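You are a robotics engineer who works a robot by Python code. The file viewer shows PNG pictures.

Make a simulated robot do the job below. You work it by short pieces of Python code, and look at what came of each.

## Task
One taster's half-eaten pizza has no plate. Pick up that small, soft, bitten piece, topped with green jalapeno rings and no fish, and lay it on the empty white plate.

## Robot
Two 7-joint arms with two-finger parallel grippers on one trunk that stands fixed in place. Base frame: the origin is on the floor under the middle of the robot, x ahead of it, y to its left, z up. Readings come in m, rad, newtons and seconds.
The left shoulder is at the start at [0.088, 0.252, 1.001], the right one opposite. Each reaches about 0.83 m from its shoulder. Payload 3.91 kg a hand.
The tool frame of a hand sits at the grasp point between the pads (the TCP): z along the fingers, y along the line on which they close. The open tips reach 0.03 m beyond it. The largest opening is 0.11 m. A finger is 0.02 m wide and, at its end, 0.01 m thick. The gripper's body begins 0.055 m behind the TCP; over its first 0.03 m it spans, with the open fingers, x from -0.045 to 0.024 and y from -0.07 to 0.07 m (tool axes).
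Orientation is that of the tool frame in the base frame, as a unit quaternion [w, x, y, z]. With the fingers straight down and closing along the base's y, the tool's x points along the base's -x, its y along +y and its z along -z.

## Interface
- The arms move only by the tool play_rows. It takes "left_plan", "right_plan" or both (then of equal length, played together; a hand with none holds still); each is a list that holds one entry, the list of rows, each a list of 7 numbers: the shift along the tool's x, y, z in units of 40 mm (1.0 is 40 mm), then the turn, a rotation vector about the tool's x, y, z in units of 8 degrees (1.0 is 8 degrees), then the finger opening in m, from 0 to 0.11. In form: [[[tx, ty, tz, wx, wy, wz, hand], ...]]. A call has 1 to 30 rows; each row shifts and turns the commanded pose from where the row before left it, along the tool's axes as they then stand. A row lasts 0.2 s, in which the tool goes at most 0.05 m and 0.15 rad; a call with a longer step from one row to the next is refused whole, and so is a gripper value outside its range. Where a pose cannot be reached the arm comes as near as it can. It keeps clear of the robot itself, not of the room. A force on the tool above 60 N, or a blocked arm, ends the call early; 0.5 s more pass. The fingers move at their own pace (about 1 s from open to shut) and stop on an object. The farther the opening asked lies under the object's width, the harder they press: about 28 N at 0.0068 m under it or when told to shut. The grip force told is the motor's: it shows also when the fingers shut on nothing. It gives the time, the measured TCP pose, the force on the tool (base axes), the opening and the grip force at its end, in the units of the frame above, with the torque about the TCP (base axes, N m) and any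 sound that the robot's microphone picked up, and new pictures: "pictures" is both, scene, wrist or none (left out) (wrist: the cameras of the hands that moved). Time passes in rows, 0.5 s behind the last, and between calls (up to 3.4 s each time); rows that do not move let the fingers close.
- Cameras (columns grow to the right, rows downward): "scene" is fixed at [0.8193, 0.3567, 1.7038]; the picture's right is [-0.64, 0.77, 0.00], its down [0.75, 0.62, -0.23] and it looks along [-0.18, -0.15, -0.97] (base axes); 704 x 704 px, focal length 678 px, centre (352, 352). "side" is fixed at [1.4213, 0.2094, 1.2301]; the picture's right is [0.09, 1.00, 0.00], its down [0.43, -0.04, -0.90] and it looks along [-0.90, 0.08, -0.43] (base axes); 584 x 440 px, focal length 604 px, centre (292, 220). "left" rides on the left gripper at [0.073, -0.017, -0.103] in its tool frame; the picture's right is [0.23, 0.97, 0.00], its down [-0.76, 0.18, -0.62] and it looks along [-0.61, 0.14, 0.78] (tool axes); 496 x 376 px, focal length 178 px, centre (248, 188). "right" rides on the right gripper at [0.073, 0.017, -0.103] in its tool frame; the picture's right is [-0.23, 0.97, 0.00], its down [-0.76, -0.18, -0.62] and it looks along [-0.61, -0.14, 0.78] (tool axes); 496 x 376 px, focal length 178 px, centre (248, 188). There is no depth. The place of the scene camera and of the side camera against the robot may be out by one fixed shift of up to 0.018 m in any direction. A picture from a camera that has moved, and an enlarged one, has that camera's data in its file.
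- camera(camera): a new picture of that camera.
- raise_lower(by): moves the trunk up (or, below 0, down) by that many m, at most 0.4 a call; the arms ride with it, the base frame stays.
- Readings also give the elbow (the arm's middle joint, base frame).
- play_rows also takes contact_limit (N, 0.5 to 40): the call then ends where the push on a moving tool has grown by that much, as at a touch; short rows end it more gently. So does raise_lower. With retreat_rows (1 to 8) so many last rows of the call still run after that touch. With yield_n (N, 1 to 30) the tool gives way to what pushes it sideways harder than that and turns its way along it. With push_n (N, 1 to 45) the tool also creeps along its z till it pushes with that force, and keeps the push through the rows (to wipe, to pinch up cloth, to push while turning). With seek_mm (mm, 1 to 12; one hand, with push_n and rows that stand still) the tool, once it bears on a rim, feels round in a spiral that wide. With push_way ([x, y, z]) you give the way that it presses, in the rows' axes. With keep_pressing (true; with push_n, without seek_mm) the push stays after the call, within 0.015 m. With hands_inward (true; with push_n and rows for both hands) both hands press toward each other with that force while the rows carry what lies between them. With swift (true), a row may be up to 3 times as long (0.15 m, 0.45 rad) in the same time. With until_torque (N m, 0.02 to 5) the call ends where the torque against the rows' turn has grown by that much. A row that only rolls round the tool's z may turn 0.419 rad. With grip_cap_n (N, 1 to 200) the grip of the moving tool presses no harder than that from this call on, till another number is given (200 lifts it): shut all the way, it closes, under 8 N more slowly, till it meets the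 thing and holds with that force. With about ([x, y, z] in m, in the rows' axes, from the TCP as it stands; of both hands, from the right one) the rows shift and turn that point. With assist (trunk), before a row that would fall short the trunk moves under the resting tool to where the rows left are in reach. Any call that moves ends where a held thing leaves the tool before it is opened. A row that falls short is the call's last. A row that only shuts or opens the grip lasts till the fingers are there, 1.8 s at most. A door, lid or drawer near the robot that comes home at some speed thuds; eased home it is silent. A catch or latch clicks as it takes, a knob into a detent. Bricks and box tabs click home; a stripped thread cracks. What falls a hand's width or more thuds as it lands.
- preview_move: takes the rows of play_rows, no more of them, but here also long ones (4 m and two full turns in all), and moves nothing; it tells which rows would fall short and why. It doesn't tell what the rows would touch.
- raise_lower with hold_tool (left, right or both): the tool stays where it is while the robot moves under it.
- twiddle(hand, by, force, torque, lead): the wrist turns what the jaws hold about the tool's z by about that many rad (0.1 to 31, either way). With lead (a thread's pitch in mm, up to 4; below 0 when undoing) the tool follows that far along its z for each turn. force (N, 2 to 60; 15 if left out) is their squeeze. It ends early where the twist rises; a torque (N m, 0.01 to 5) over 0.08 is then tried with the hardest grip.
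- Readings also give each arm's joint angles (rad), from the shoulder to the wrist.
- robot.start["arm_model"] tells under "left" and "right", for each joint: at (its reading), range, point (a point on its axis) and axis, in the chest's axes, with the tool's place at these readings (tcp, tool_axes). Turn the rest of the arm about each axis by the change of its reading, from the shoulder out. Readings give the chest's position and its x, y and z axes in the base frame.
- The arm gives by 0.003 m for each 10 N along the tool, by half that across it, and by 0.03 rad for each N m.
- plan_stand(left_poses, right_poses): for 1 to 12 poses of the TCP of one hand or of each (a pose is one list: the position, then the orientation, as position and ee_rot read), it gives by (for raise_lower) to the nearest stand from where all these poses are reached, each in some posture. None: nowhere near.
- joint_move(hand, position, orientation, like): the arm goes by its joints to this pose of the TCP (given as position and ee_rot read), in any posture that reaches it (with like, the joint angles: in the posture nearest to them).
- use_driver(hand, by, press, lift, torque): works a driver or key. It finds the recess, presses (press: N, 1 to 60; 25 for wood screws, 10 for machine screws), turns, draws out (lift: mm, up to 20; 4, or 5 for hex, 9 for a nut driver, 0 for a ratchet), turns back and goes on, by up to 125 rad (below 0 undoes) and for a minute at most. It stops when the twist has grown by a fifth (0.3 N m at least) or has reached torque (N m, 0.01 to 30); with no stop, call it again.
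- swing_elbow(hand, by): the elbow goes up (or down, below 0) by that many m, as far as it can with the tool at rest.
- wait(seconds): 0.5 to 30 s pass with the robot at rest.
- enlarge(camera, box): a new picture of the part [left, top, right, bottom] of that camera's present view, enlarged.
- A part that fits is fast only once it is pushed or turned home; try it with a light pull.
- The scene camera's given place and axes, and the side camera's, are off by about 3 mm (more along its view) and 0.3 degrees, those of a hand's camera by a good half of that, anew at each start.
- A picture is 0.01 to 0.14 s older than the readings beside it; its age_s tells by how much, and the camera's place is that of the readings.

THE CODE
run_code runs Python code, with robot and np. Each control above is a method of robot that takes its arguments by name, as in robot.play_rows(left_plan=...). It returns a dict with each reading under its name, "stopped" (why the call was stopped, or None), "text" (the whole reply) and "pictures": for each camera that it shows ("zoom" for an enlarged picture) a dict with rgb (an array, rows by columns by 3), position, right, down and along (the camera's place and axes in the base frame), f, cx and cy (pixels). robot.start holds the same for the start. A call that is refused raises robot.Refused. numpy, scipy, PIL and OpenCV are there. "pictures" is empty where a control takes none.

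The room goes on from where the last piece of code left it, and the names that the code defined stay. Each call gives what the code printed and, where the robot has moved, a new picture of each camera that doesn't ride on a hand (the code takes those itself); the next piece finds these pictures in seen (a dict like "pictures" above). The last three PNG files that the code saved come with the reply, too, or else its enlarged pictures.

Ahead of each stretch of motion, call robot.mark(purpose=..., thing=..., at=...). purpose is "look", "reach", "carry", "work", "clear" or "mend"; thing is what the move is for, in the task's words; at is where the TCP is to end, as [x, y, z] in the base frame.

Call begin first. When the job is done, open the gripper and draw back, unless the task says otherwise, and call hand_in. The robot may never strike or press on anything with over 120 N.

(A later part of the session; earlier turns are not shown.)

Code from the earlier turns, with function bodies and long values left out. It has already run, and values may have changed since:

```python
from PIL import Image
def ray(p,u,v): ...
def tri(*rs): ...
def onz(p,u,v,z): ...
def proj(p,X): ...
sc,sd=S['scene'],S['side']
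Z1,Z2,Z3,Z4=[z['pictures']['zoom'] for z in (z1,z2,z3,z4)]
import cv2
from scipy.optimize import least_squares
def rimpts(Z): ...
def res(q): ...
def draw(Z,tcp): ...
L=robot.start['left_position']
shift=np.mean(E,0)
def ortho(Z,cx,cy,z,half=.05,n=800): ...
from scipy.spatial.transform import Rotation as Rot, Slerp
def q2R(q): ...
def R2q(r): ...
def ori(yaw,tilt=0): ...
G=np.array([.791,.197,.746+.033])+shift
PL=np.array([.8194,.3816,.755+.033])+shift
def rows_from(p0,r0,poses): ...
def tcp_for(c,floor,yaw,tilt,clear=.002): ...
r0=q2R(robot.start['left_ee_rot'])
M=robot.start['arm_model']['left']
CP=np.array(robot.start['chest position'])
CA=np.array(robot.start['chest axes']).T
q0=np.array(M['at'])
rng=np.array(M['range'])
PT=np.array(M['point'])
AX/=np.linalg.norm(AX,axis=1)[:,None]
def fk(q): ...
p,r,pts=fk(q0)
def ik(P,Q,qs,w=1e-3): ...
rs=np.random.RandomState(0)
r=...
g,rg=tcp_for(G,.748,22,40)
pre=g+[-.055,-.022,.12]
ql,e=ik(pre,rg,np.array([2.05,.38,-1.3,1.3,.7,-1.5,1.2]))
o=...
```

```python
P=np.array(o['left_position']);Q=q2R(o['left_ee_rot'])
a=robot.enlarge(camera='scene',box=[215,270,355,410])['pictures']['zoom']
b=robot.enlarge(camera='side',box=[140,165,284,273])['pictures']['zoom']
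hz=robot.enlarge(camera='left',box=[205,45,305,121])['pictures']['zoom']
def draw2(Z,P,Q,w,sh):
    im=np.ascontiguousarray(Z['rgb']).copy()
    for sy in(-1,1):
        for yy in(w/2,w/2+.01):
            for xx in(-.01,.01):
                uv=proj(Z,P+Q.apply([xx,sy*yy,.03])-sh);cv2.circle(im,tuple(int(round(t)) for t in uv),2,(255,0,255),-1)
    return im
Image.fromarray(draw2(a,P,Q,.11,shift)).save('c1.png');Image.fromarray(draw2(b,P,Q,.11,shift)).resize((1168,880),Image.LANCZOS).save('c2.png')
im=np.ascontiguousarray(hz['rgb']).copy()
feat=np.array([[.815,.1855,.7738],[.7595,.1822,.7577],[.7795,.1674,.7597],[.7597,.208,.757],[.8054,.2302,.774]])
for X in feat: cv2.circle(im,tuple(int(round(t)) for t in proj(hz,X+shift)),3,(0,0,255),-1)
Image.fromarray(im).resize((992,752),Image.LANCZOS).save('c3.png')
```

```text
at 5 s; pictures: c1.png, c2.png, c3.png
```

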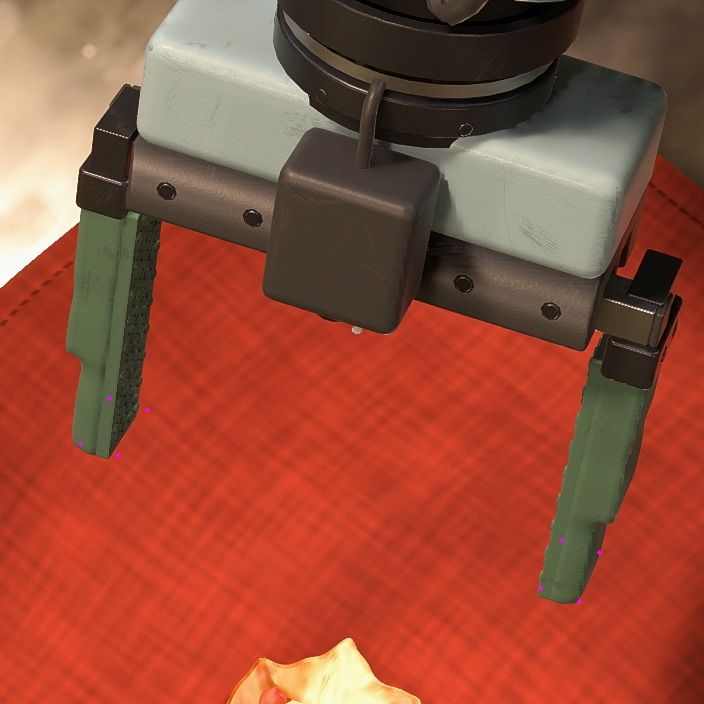

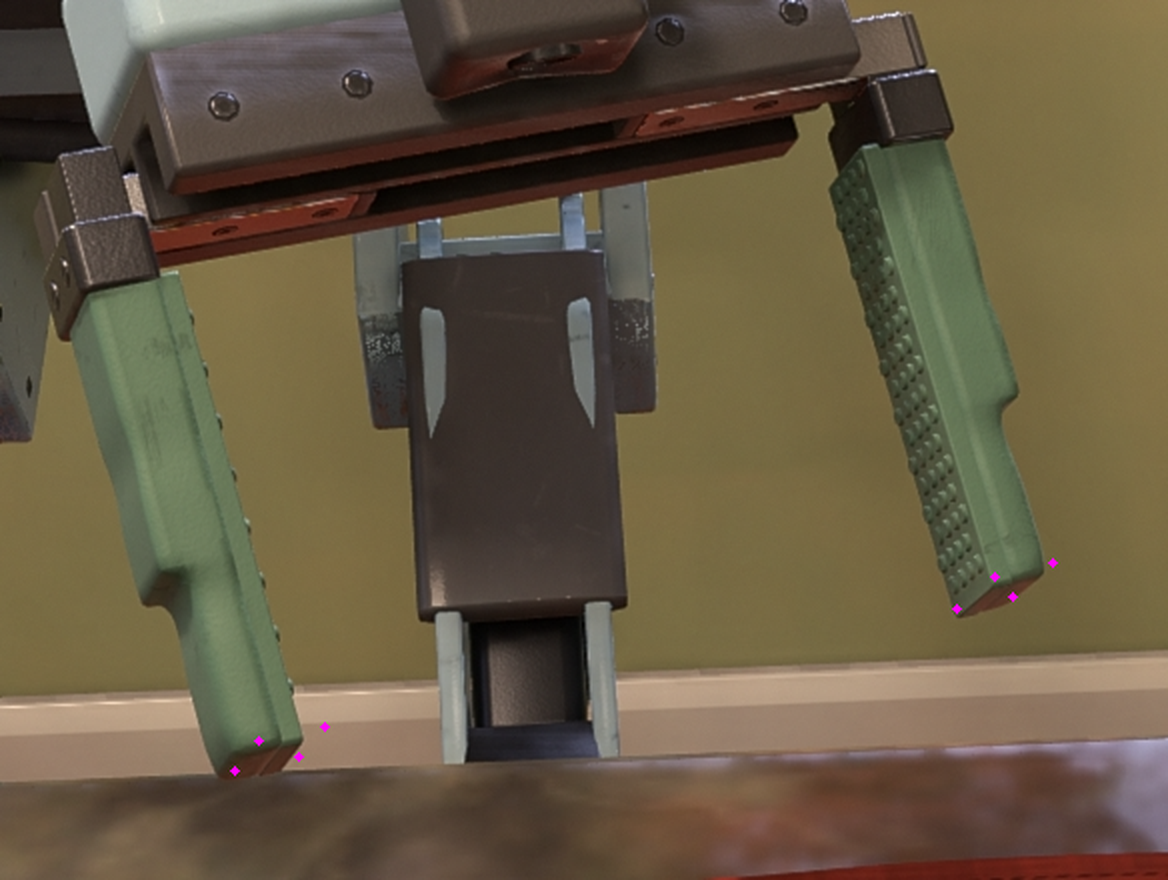

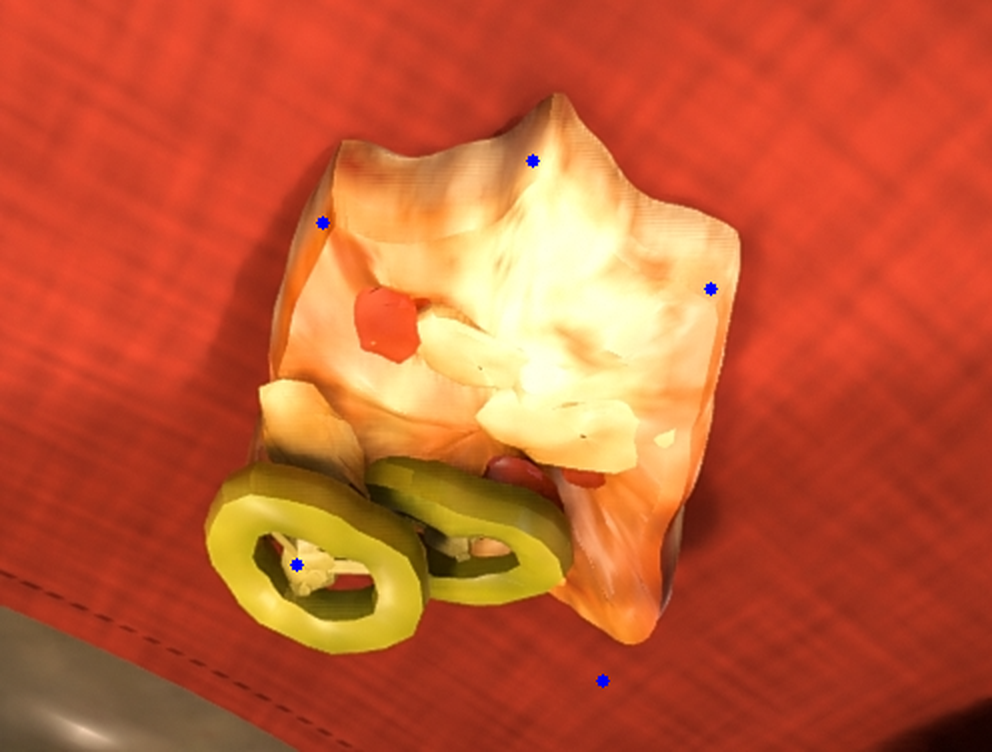

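```python
E=[]
for r1,r2,sy in(((a,108,458),(b,151,371),-1),((a,538,596),(b,496.5,291.5),1)):
    x,e=tri(ray(*r1),ray(*r2));E.append(P+Q.apply([-.01,sy*.055,.03])-x)
sh2=np.mean(E,0);print('local shift',sh2)
floor=.7466+sh2[2]
G=np.array([.7915,.1972,0])+sh2
g,rg=tcp_for(G,floor,22,40,clear=.002);print(g,floor)
def ease(n): s=np.arange(1,n+1)/n;return s*s*(3-2*s)
def bez(pts,s):
    pts=[np.array(p,float) for p in pts]
    while len(pts)>1: pts=[(1-s)*a_+s*b_ for a_,b_ in zip(pts,pts[1:])]
    return pts[0]
sl=Slerp([0,1],Rot.concatenate([Q,rg]))
poses=[(bez([P,g+[-.008,-.003,.05],g],s),sl(s),.11-.028*min(1,s/.6)) for s in ease(10)]
rows=rows_from(P,Q,poses)
pv=robot.preview_move(left_plan=[rows]);print(pv['text'])
if 'short' not in pv['text'] or 'no row' in pv['text'].lower():
    robot.mark(purpose='reach',thing='half-eaten pizza piece with jalapeno rings',at=[float(x) for x in g])
    o=robot.play_rows(left_plan=[rows],pictures='wrist');print(o['text'])
    robot.enlarge(camera='scene',box=[205,340,345,480]);robot.enlarge(camera='side',box=[175,290,305,388]);robot.enlarge(camera='left',box=[160,80,340,216])
```

```text
local shift [-0.00811663  0.00468073  0.00319593]
[0.77228827 0.19739802 0.78120514] 0.7497959294827864
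every row is in reach
time_s: 7.1
left_position: [0.7744, 0.196, 0.7818]
left_ee_rot: [0.337, -0.179, 0.922, 0.066]
left_contact_force: [0.0, 0.5, 0.7]
left_ft_torque: [0.01, 0.01, 0.05]
left_grip_width: 0.0823
left_grip_force: 0.1
left_joint angles: [1.925, 0.298, -1.272, 1.028, 0.613, -1.292, 1.14]
left_elbow: [0.4049, 0.3237, 0.9217]
right_position: [0.4878, -0.0261, 1.0226]
right_ee_rot: [0.0, 0.001, 1.0, 0.001]
right_contact_force: [-0.3, 0.6, -0.3]
right_ft_torque: [0.04, 0.01, 0.03]
right_grip_width: 0.1102
right_grip_force: 0.1
right_joint angles: [2.386, 0.202, -1.166, 1.518, 1.754, -2.018, 1.398]
right_elbow: [0.4115, -0.2932, 1.0736]
left joints allow a turn about the tool's z of: [4.363, -2.618]
trunk travel left (down, up): [-0.26, 0.254]
chest position: [0.0719, -0.0009, 1.012]
chest axes: [[0.812, 0.0, -0.5836], [0.0, 1.0, 0.0001], [0.5836, 0.0, 0.812]]
at 7 s; pictures: scene, side, 071_zoom.png, 072_zoom.png, 073_zoom.png
```

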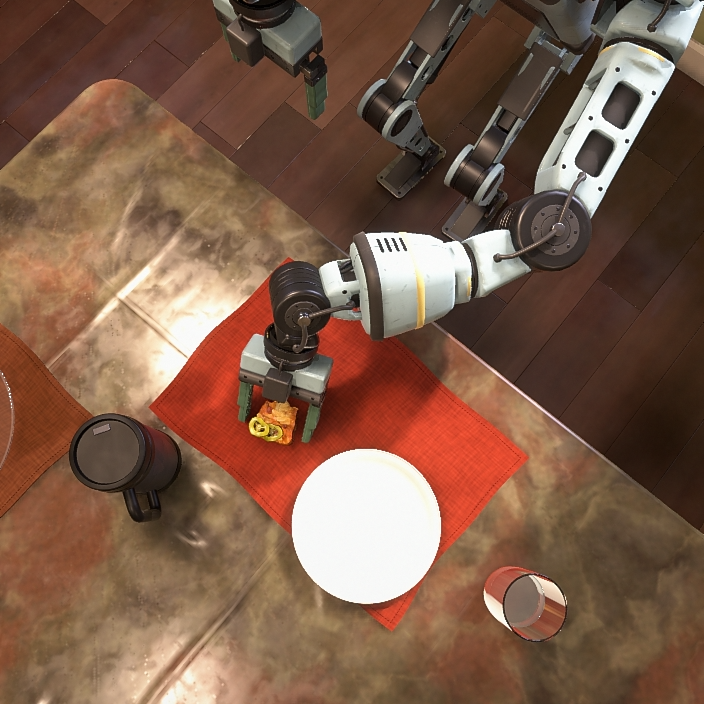

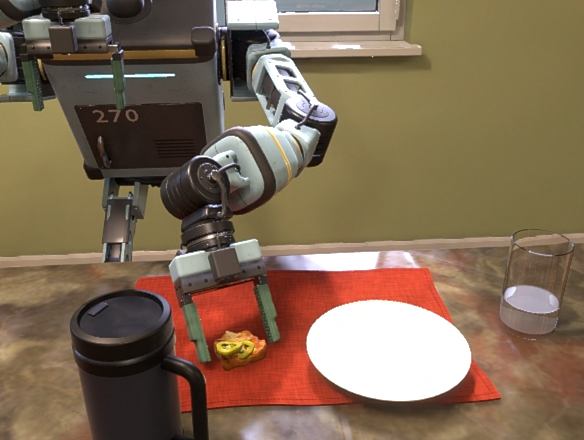

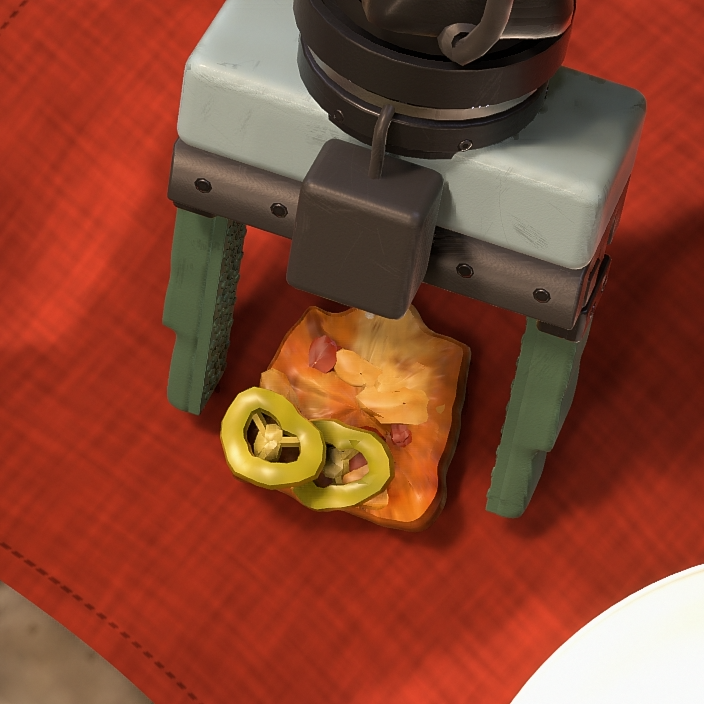

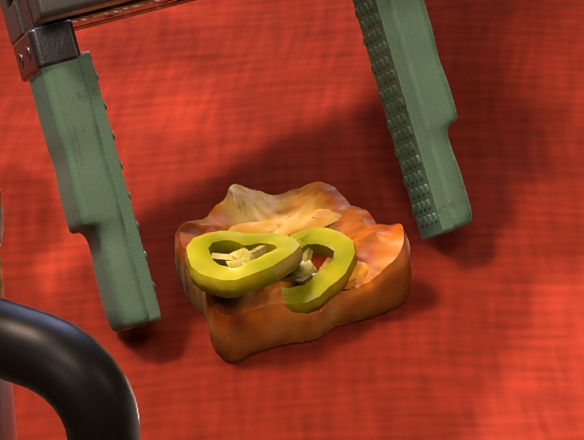

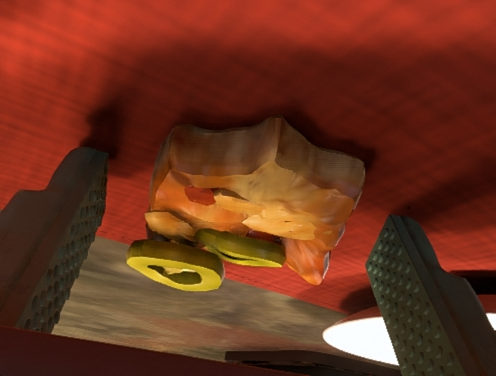

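```python
o=robot.play_rows(left_plan=[[[0,0,0,0,0,0,0.0]]],grip_cap_n=3);print(o['text'])
robot.enlarge(camera='scene',box=[205,340,345,480]);robot.enlarge(camera='side',box=[175,290,305,388]);hg=robot.enlarge(camera='left',box=[160,80,340,216])['pictures']['zoom']
```

```text
time_s: 9.6
left_position: [0.7741, 0.196, 0.7816]
left_ee_rot: [0.337, -0.178, 0.922, 0.066]
left_contact_force: [0.2, 0.7, 1.2]
left_mean force: [0.1, -0.23, 2.23]
left_ft_torque: [0.05, -0.09, 0.0]
left_grip_width: 0.052
left_grip_force: 2.3
left_joint angles: [1.923, 0.298, -1.272, 1.03, 0.607, -1.292, 1.141]
left_elbow: [0.4031, 0.321, 0.9208]
right_position: [0.4876, -0.0261, 1.0226]
right_ee_rot: [0.0, 0.001, 1.0, 0.001]
right_contact_force: [-0.9, -1.0, 0.3]
right_mean force: [-0.2, -0.07, 0.04]
right_ft_torque: [0.01, 0.01, -0.02]
right_grip_width: 0.1102
right_grip_force: 0.1
right_joint angles: [2.386, 0.202, -1.166, 1.518, 1.754, -2.018, 1.398]
right_elbow: [0.4115, -0.2932, 1.0736]
left joints allow a turn about the tool's z of: [4.363, -2.618]
trunk travel left (down, up): [-0.26, 0.254]
chest position: [0.0718, -0.0009, 1.012]
chest axes: [[0.8121, 0.0, -0.5835], [0.0, 1.0, 0.0001], [0.5835, 0.0, 0.8121]]
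at 10 s; pictures: scene, side, 076_zoom.png, 077_zoom.png, 078_zoom.png
```

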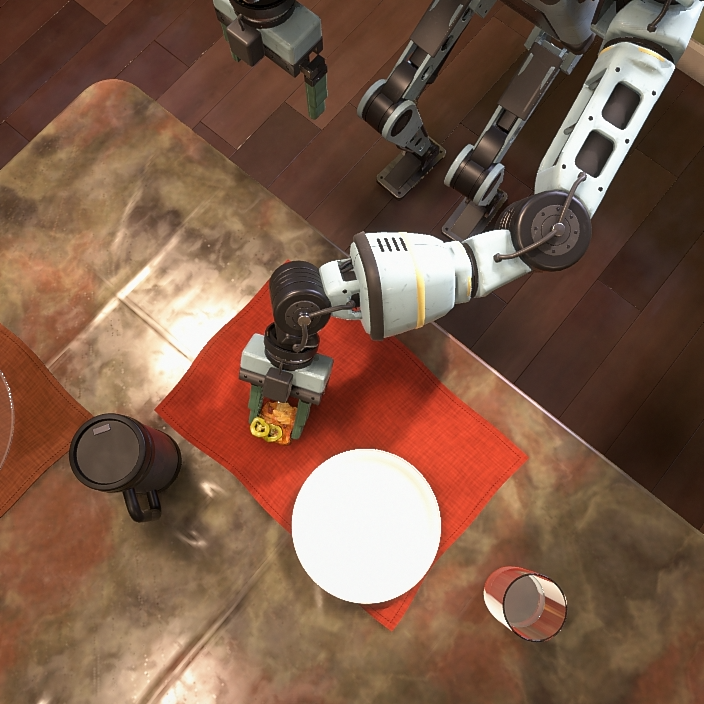

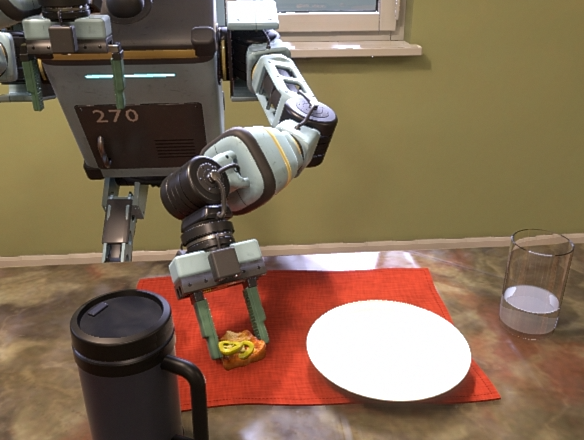

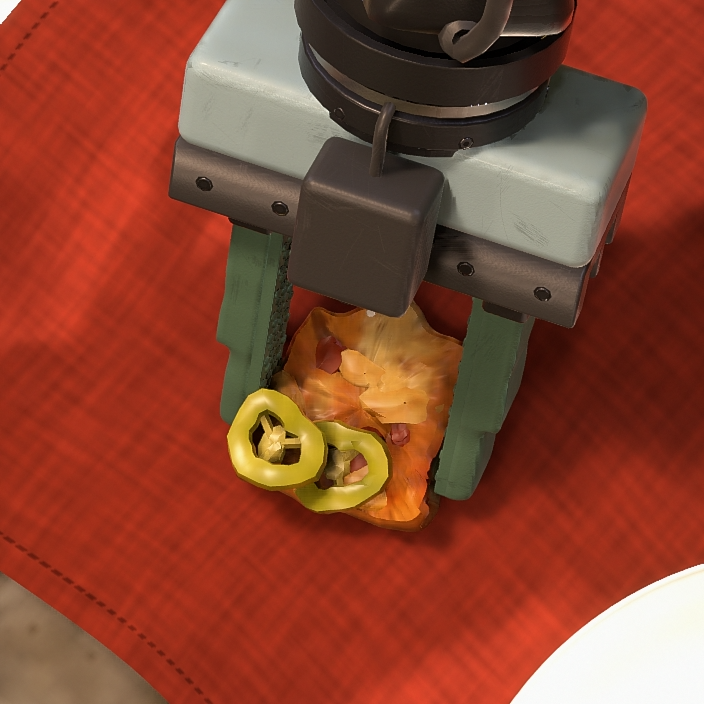

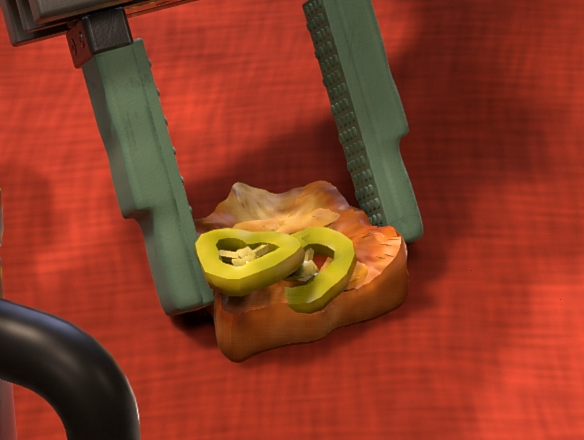

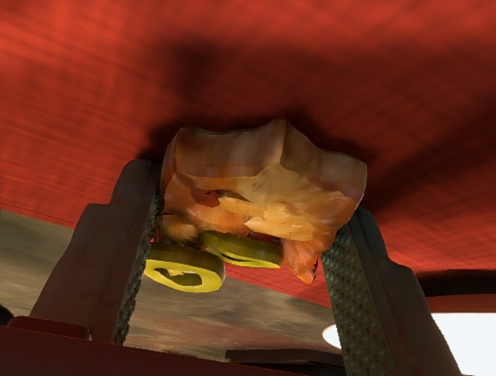

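```python
P=np.array(o['left_position']);Q=q2R(o['left_ee_rot']);Pg=P.copy();Qg=Q
PLc=np.array([.8194,.3816,0])+sh2
off=Pg[:2]-(np.array([.793,.198])+sh2[:2])
place=np.r_[PLc[:2]+off,Pg[2]+.008];print(place)
robot.mark(purpose='carry',thing='half-eaten pizza piece to the empty white plate',at=[float(x) for x in place])
up=g+[0,.004,.05]
rows=rows_from(g,rg,[(bez([g,g+[0,0,.03],up],s),rg,0.0) for s in ease(6)])
o=robot.play_rows(left_plan=[rows]);print(o['text'])
robot.enlarge(camera='scene',box=[205,340,345,480]);sl_=robot.enlarge(camera='side',box=[165,260,315,373])['pictures']['zoom'];hl=robot.enlarge(camera='left',box=[160,80,340,216])['pictures']['zoom']
```

```text
[0.8005 0.3796 0.7896]
time_s: 11.5
left_position: [0.7748, 0.2012, 0.831]
left_ee_rot: [0.336, -0.178, 0.922, 0.066]
left_contact_force: [1.3, -0.2, -0.5]
left_ft_torque: [-0.01, 0.03, 0.02]
left_grip_width: 0.0403
left_grip_force: 2.4
left_joint angles: [1.984, 0.316, -1.225, 1.066, 0.642, -1.375, 1.091]
left_elbow: [0.4103, 0.3302, 0.9442]
right_position: [0.4878, -0.026, 1.0225]
right_ee_rot: [0.0, 0.001, 1.0, 0.001]
right_contact_force: [-0.5, 0.4, 0.4]
right_ft_torque: [0.04, -0.03, -0.02]
right_grip_width: 0.1102
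right_grip_force: 0.1
right_joint angles: [2.386, 0.202, -1.166, 1.518, 1.754, -2.018, 1.398]
right_elbow: [0.4115, -0.2932, 1.0736]
left joints allow a turn about the tool's z of: [4.363, -2.618]
trunk travel left (down, up): [-0.26, 0.254]
chest position: [0.072, -0.0008, 1.0119]
chest axes: [[0.812, 0.0, -0.5837], [0.0, 1.0, 0.0], [0.5837, 0.0, 0.812]]
at 12 s; pictures: scene, side, 081_zoom.png, 082_zoom.png, 083_zoom.png
```

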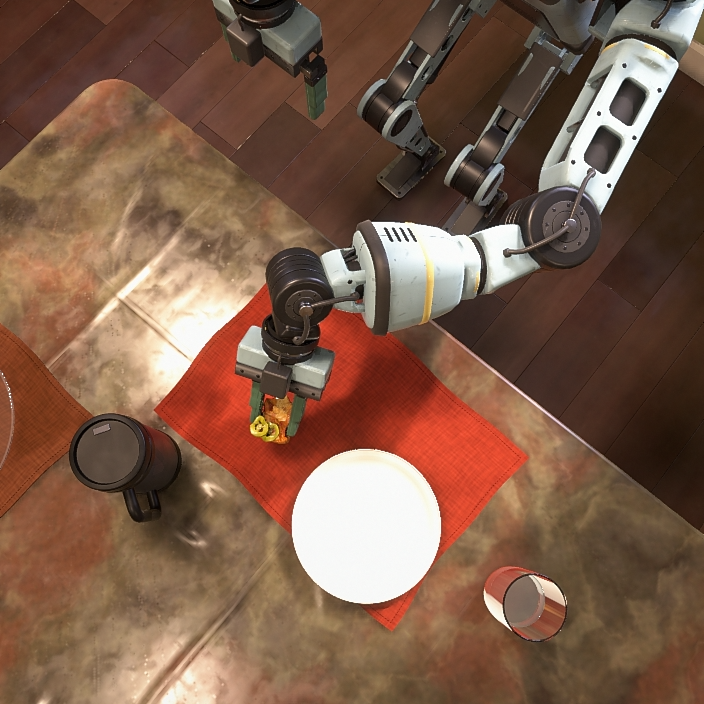

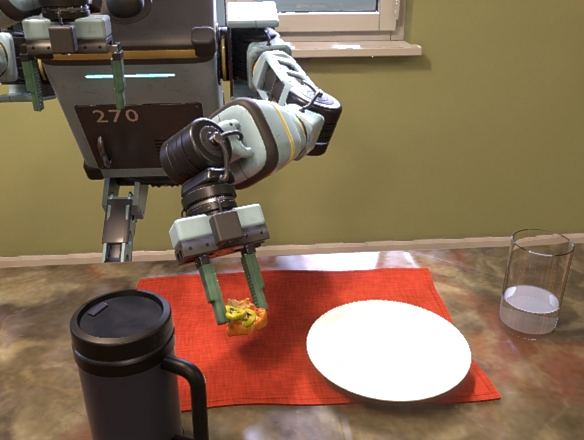

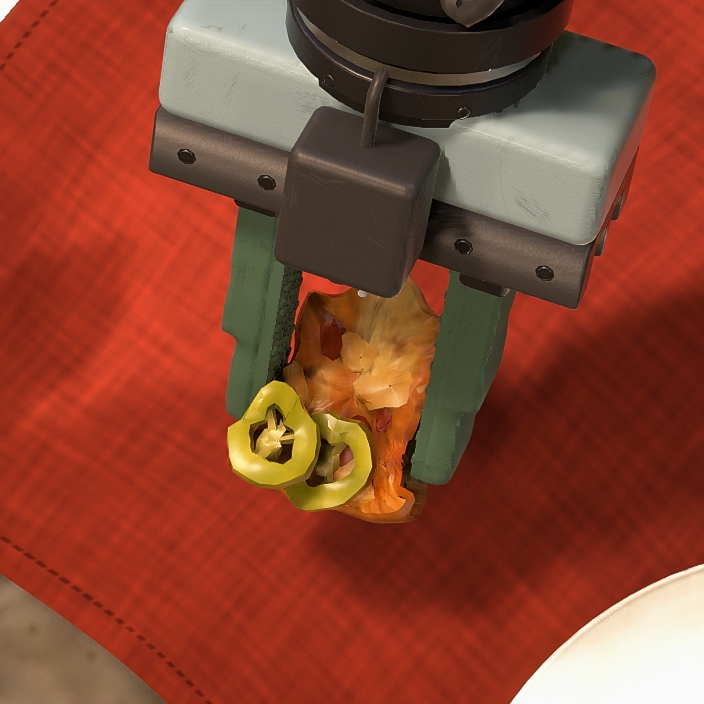

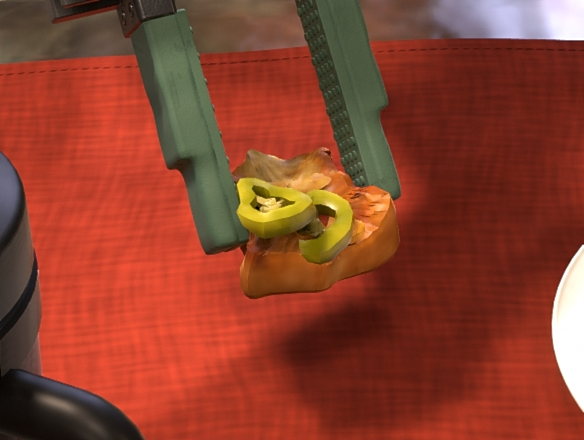

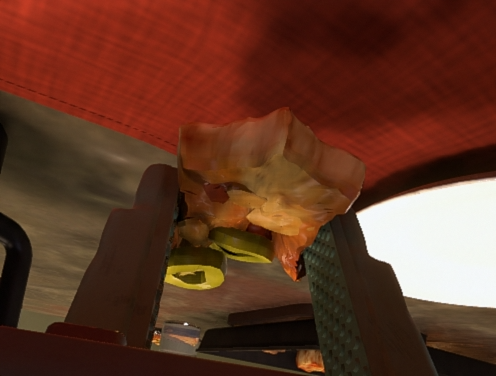

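```python
def res2(q):
    return [np.linalg.norm(onz(Z4,u,v,q[0])[:2]-[.81939,.38157])-q[1] for u,v in[(357,265),(220,191),(290,323),(335,228),(345,297)]]
s=least_squares(res2,[.755,.055]);print('plate floor',s.x,s.fun)
r1=robot.enlarge(camera='side',box=[205,285,285,345]);r2=robot.enlarge(camera='left',box=[200,100,310,184]);r3=robot.enlarge(camera='scene',box=[230,375,320,465])
print(r1['text'])
A_,B_,C_=[r['pictures']['zoom'] for r in(r1,r2,r3)]
Image.fromarray(A_['rgb']).resize((1168,880),Image.LANCZOS).save('a.png');Image.fromarray(np.clip(B_['rgb']*1.7,0,255).astype('u1')).resize((992,752),Image.LANCZOS).save('b.png')
x=Z4['rgb'].astype(float).mean(2);x=cv2.GaussianBlur(x,(0,0),1.2)-cv2.GaussianBlur(x,(0,0),4)
Image.fromarray(np.clip(128+x*60,0,255).astype('u1')).save('c.png')
```

```text
plate floor [0.75421425 0.05339208] [ 0.00080221 -0.00012486 -0.00058819 -0.00047471  0.00038554]
7.30 times; it has an f, cx and cy of its own
at 12 s; pictures: a.png, b.png, c.png
```

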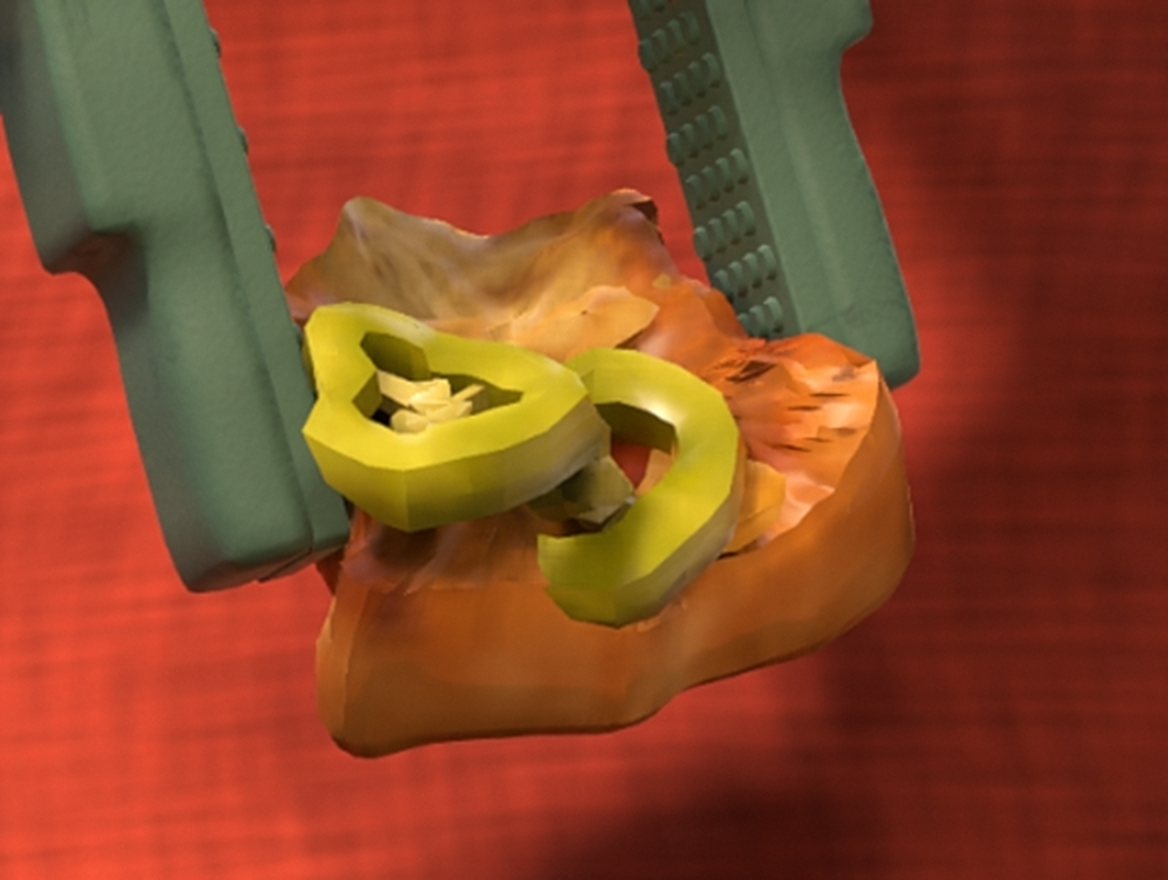

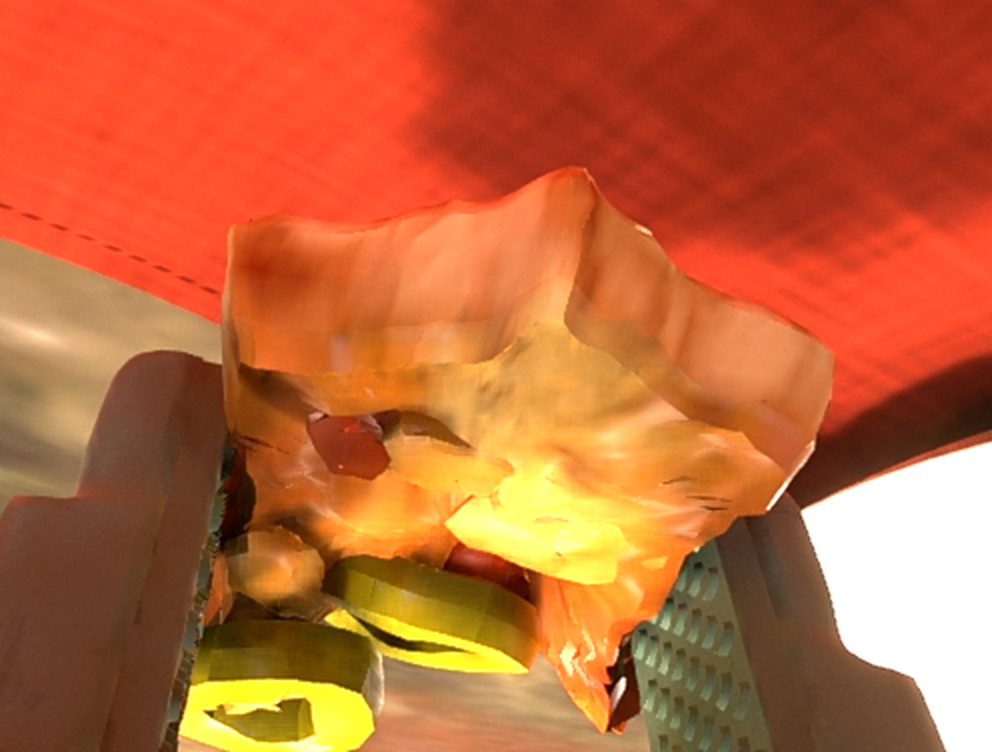

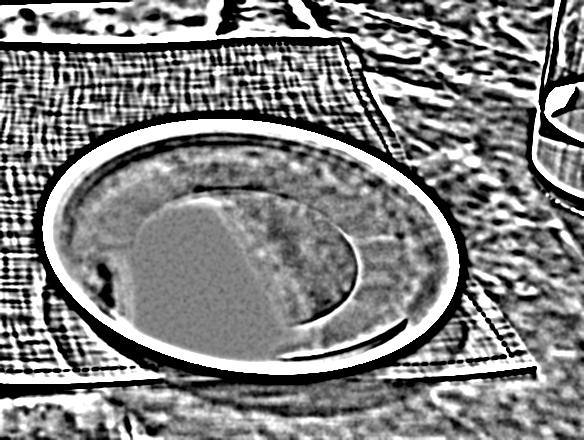

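```python
o_,d_=ray(A_,180,378);print('front bottom',o_+d_*(.827-o_[0])/d_[0]+sh2)
place=np.array([.7985,.3805,.7935])
robot.mark(purpose='carry',thing='half-eaten pizza piece to the empty white plate',at=[float(x) for x in place])
ctrl=[up,up+[.008,.06,.012],place+[-.003,-.02,.055],place+[0,0,.03],place]
poses=[(bez(ctrl,s),rg,0.0) for s in ease(14)]
print(np.array([p for p,_,_ in poses]).round(3))
rows=rows_from(up,rg,poses)
pv=robot.preview_move(left_plan=[rows]);print(pv['text'])
if pv['text'].startswith('every row'):
    o=robot.play_rows(left_plan=[rows]);print(o['text'])
    robot.enlarge(camera='scene',box=[285,440,450,605]);robot.enlarge(camera='side',box=[325,295,455,393]);robot.enlarge(camera='left',box=[160,80,340,216])
```

```text
front bottom [0.81888337 0.19198411 0.80110244]
[[0.773 0.205 0.832]
 [0.774 0.215 0.834]
 [0.777 0.232 0.836]
 [0.78  0.255 0.838]
 [0.784 0.281 0.84 ]
 [0.788 0.308 0.839]
 [0.791 0.332 0.836]
 [0.794 0.352 0.831]
 [0.796 0.366 0.824]
 [0.798 0.374 0.815]
 [0.798 0.378 0.807]
 [0.798 0.38  0.8  ]
 [0.798 0.38  0.795]
 [0.798 0.38  0.794]]
every row is in reach
time_s: 14.5
left_position: [0.7993, 0.3791, 0.795]
left_ee_rot: [0.336, -0.178, 0.922, 0.066]
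left_contact_force: [-0.9, 0.3, 0.1]
left_ft_torque: [0.0, 0.01, 0.02]
left_grip_width: 0.04
left_grip_force: 2.2
left_joint angles: [1.946, 0.52, -1.19, 0.852, 0.773, -1.08, 0.773]
left_elbow: [0.3823, 0.3953, 0.9355]
right_position: [0.4879, -0.026, 1.0226]
right_ee_rot: [0.0, 0.001, 1.0, 0.001]
right_contact_force: [-0.5, -0.3, -0.1]
right_ft_torque: [-0.02, -0.01, 0.0]
right_grip_width: 0.1102
right_grip_force: 0.0
right_joint angles: [2.388, 0.202, -1.166, 1.518, 1.754, -2.018, 1.398]
right_elbow: [0.4115, -0.2932, 1.0736]
left joints allow a turn about the tool's z of: [3.84, -2.967]
trunk travel left (down, up): [-0.26, 0.254]
chest position: [0.0726, -0.0013, 1.012]
chest axes: [[0.8117, 0.0, -0.5841], [0.0, 1.0, 0.0], [0.5841, 0.0, 0.8117]]
at 15 s; pictures: scene, side, 090_zoom.png, 091_zoom.png, 092_zoom.png
```

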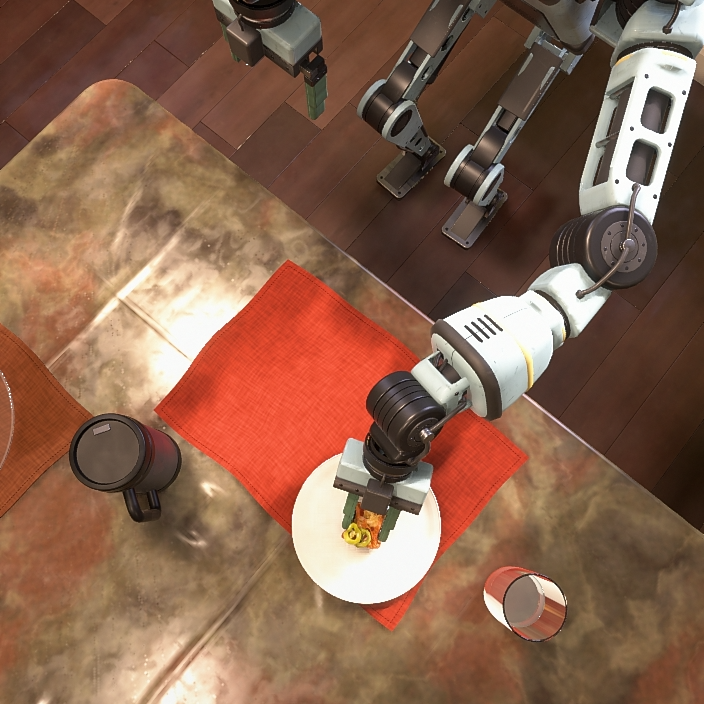

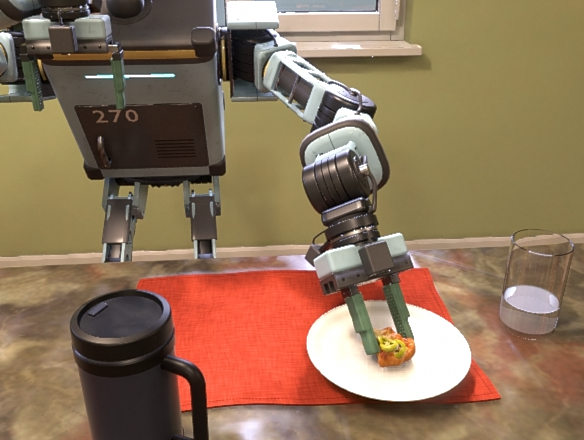

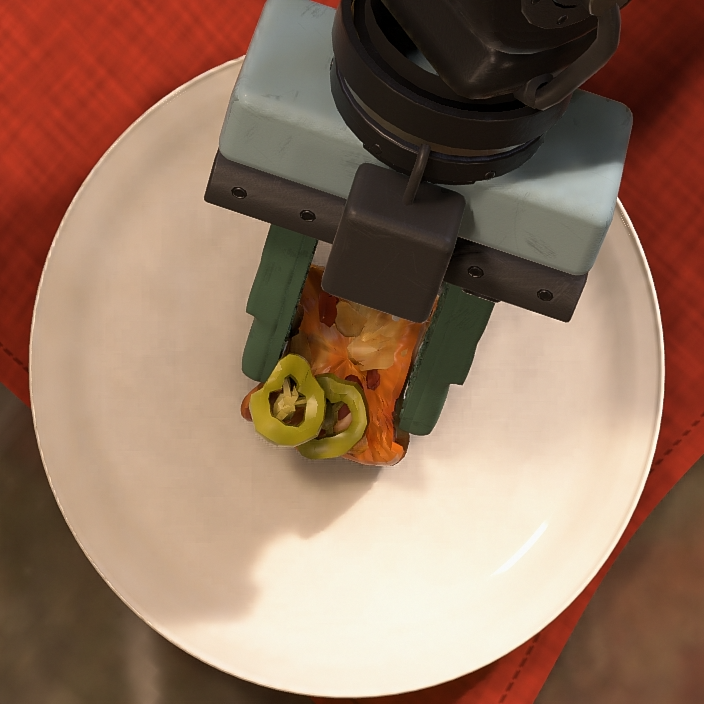

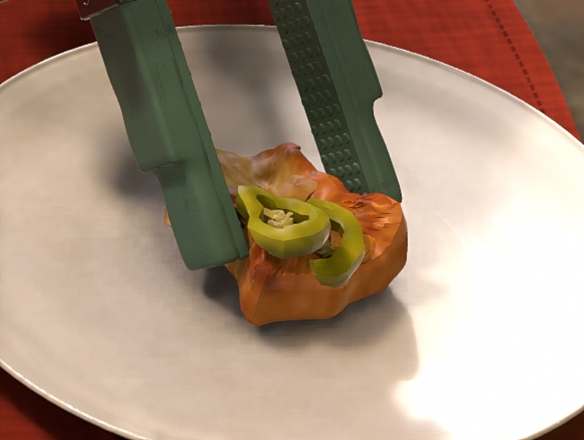

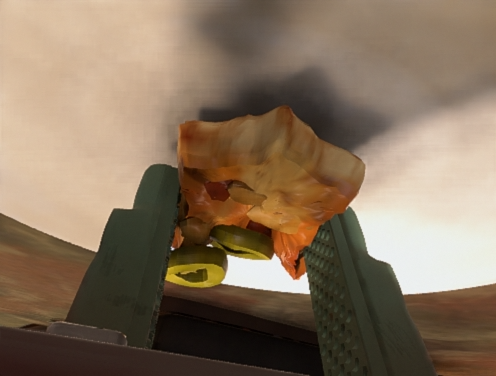

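```python
low=place+[0,0,-.004]
robot.mark(purpose='carry',thing='half-eaten pizza piece onto the empty white plate',at=[float(x) for x in low])
o=robot.play_rows(left_plan=[rows_from(place,rg,[(place+[0,0,-.0025],rg,0.0),(low,rg,0.0)])]);print(o['stopped'],o['left_position'],o['left_contact_force'],o['left_grip_width'])
end=low+[-.10,-.035,.135]
poses=[(low,rg,.052),(low,rg,.08)]+[(bez([low,low+[-.015,-.006,.06],end],s),rg,.08) for s in ease(9)]
rows=rows_from(low,rg,poses)
pv=robot.preview_move(left_plan=[rows]);print(pv['text'])
if pv['text'].startswith('every row') and o['stopped'] is None and o['left_contact_force'][2]<4:
    robot.mark(purpose='clear',thing='half-eaten pizza piece on the white plate',at=[float(x) for x in end])
    o=robot.play_rows(left_plan=[rows]);print(o['text'])
robot.enlarge(camera='scene',box=[285,440,450,605]);robot.enlarge(camera='side',box=[300,280,480,415]);robot.enlarge(camera='left',box=[160,20,360,172])
```

```text
None [0.7991, 0.3799, 0.7917] [-0.8, 0.6, -1.0] 0.04
every row is in reach
time_s: 18.2
left_position: [0.7038, 0.3462, 0.9231]
left_ee_rot: [0.336, -0.178, 0.922, 0.066]
left_contact_force: [0.5, 0.2, 0.3]
left_ft_torque: [0.01, -0.01, -0.02]
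left_grip_width: 0.0802
left_grip_force: 0.0
left_joint angles: [2.039, 0.766, -1.124, 1.504, 0.827, -1.527, 0.981]
left_elbow: [0.3459, 0.4629, 0.9741]
right_position: [0.4878, -0.026, 1.0225]
right_ee_rot: [0.0, 0.001, 1.0, 0.001]
right_contact_force: [-0.1, -0.2, -0.4]
right_ft_torque: [-0.01, -0.02, 0.0]
right_grip_width: 0.1102
right_grip_force: 0.1
right_joint angles: [2.384, 0.202, -1.168, 1.518, 1.754, -2.016, 1.398]
right_elbow: [0.4119, -0.2906, 1.072]
left joints allow a turn about the tool's z of: [4.189, -3.142]
trunk travel left (down, up): [-0.26, 0.254]
chest position: [0.0708, -0.0007, 1.0126]
chest axes: [[0.8124, 0.0, -0.5831], [0.0, 1.0, 0.0], [0.5831, 0.0, 0.8124]]
at 18 s; pictures: scene, side, 097_zoom.png, 098_zoom.png, 099_zoom.png
```

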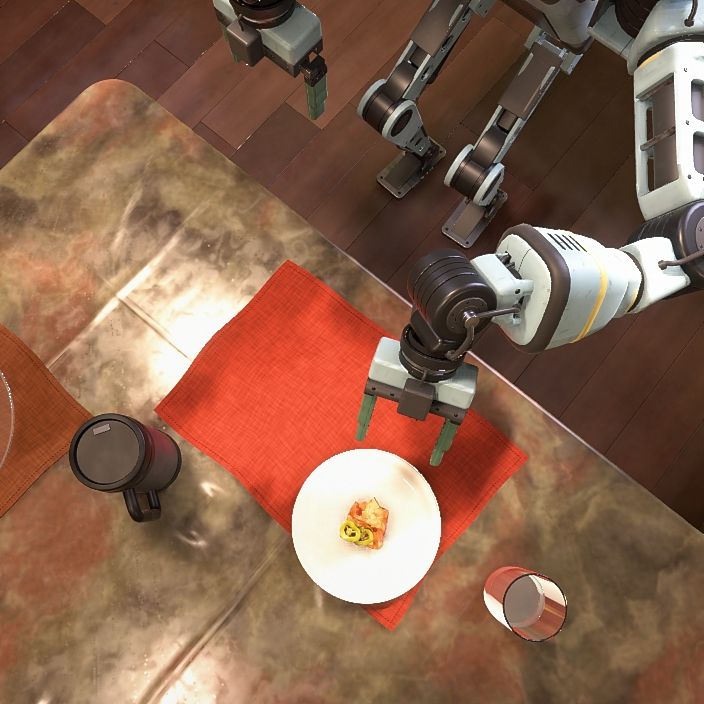

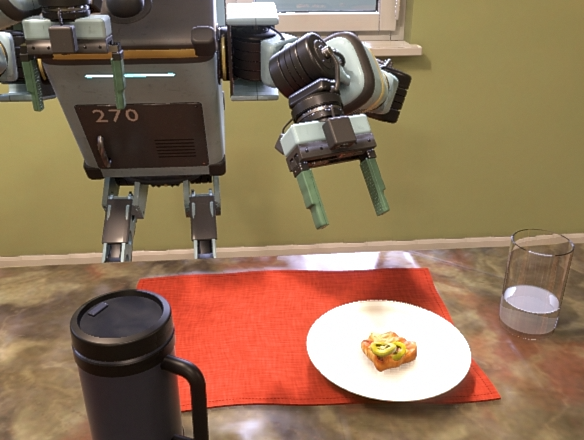

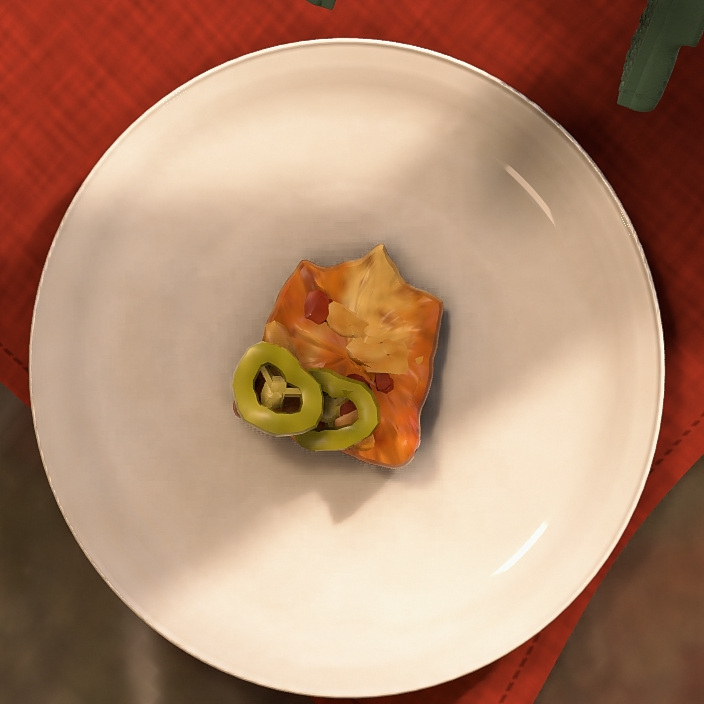

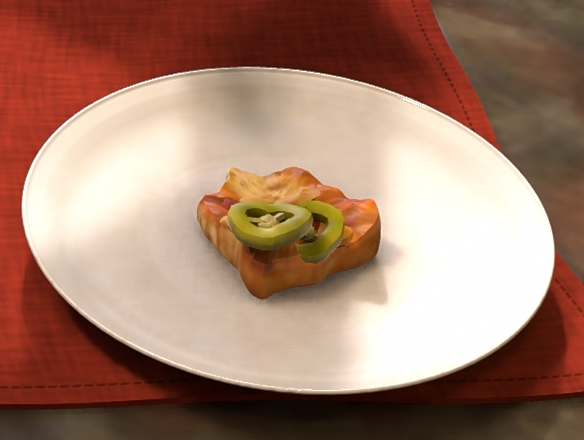

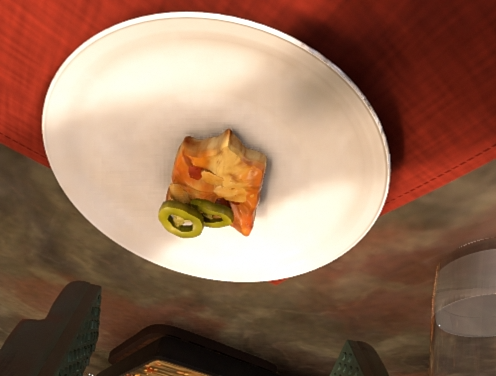

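Request:
hand_in()

```text
Handed in.
```

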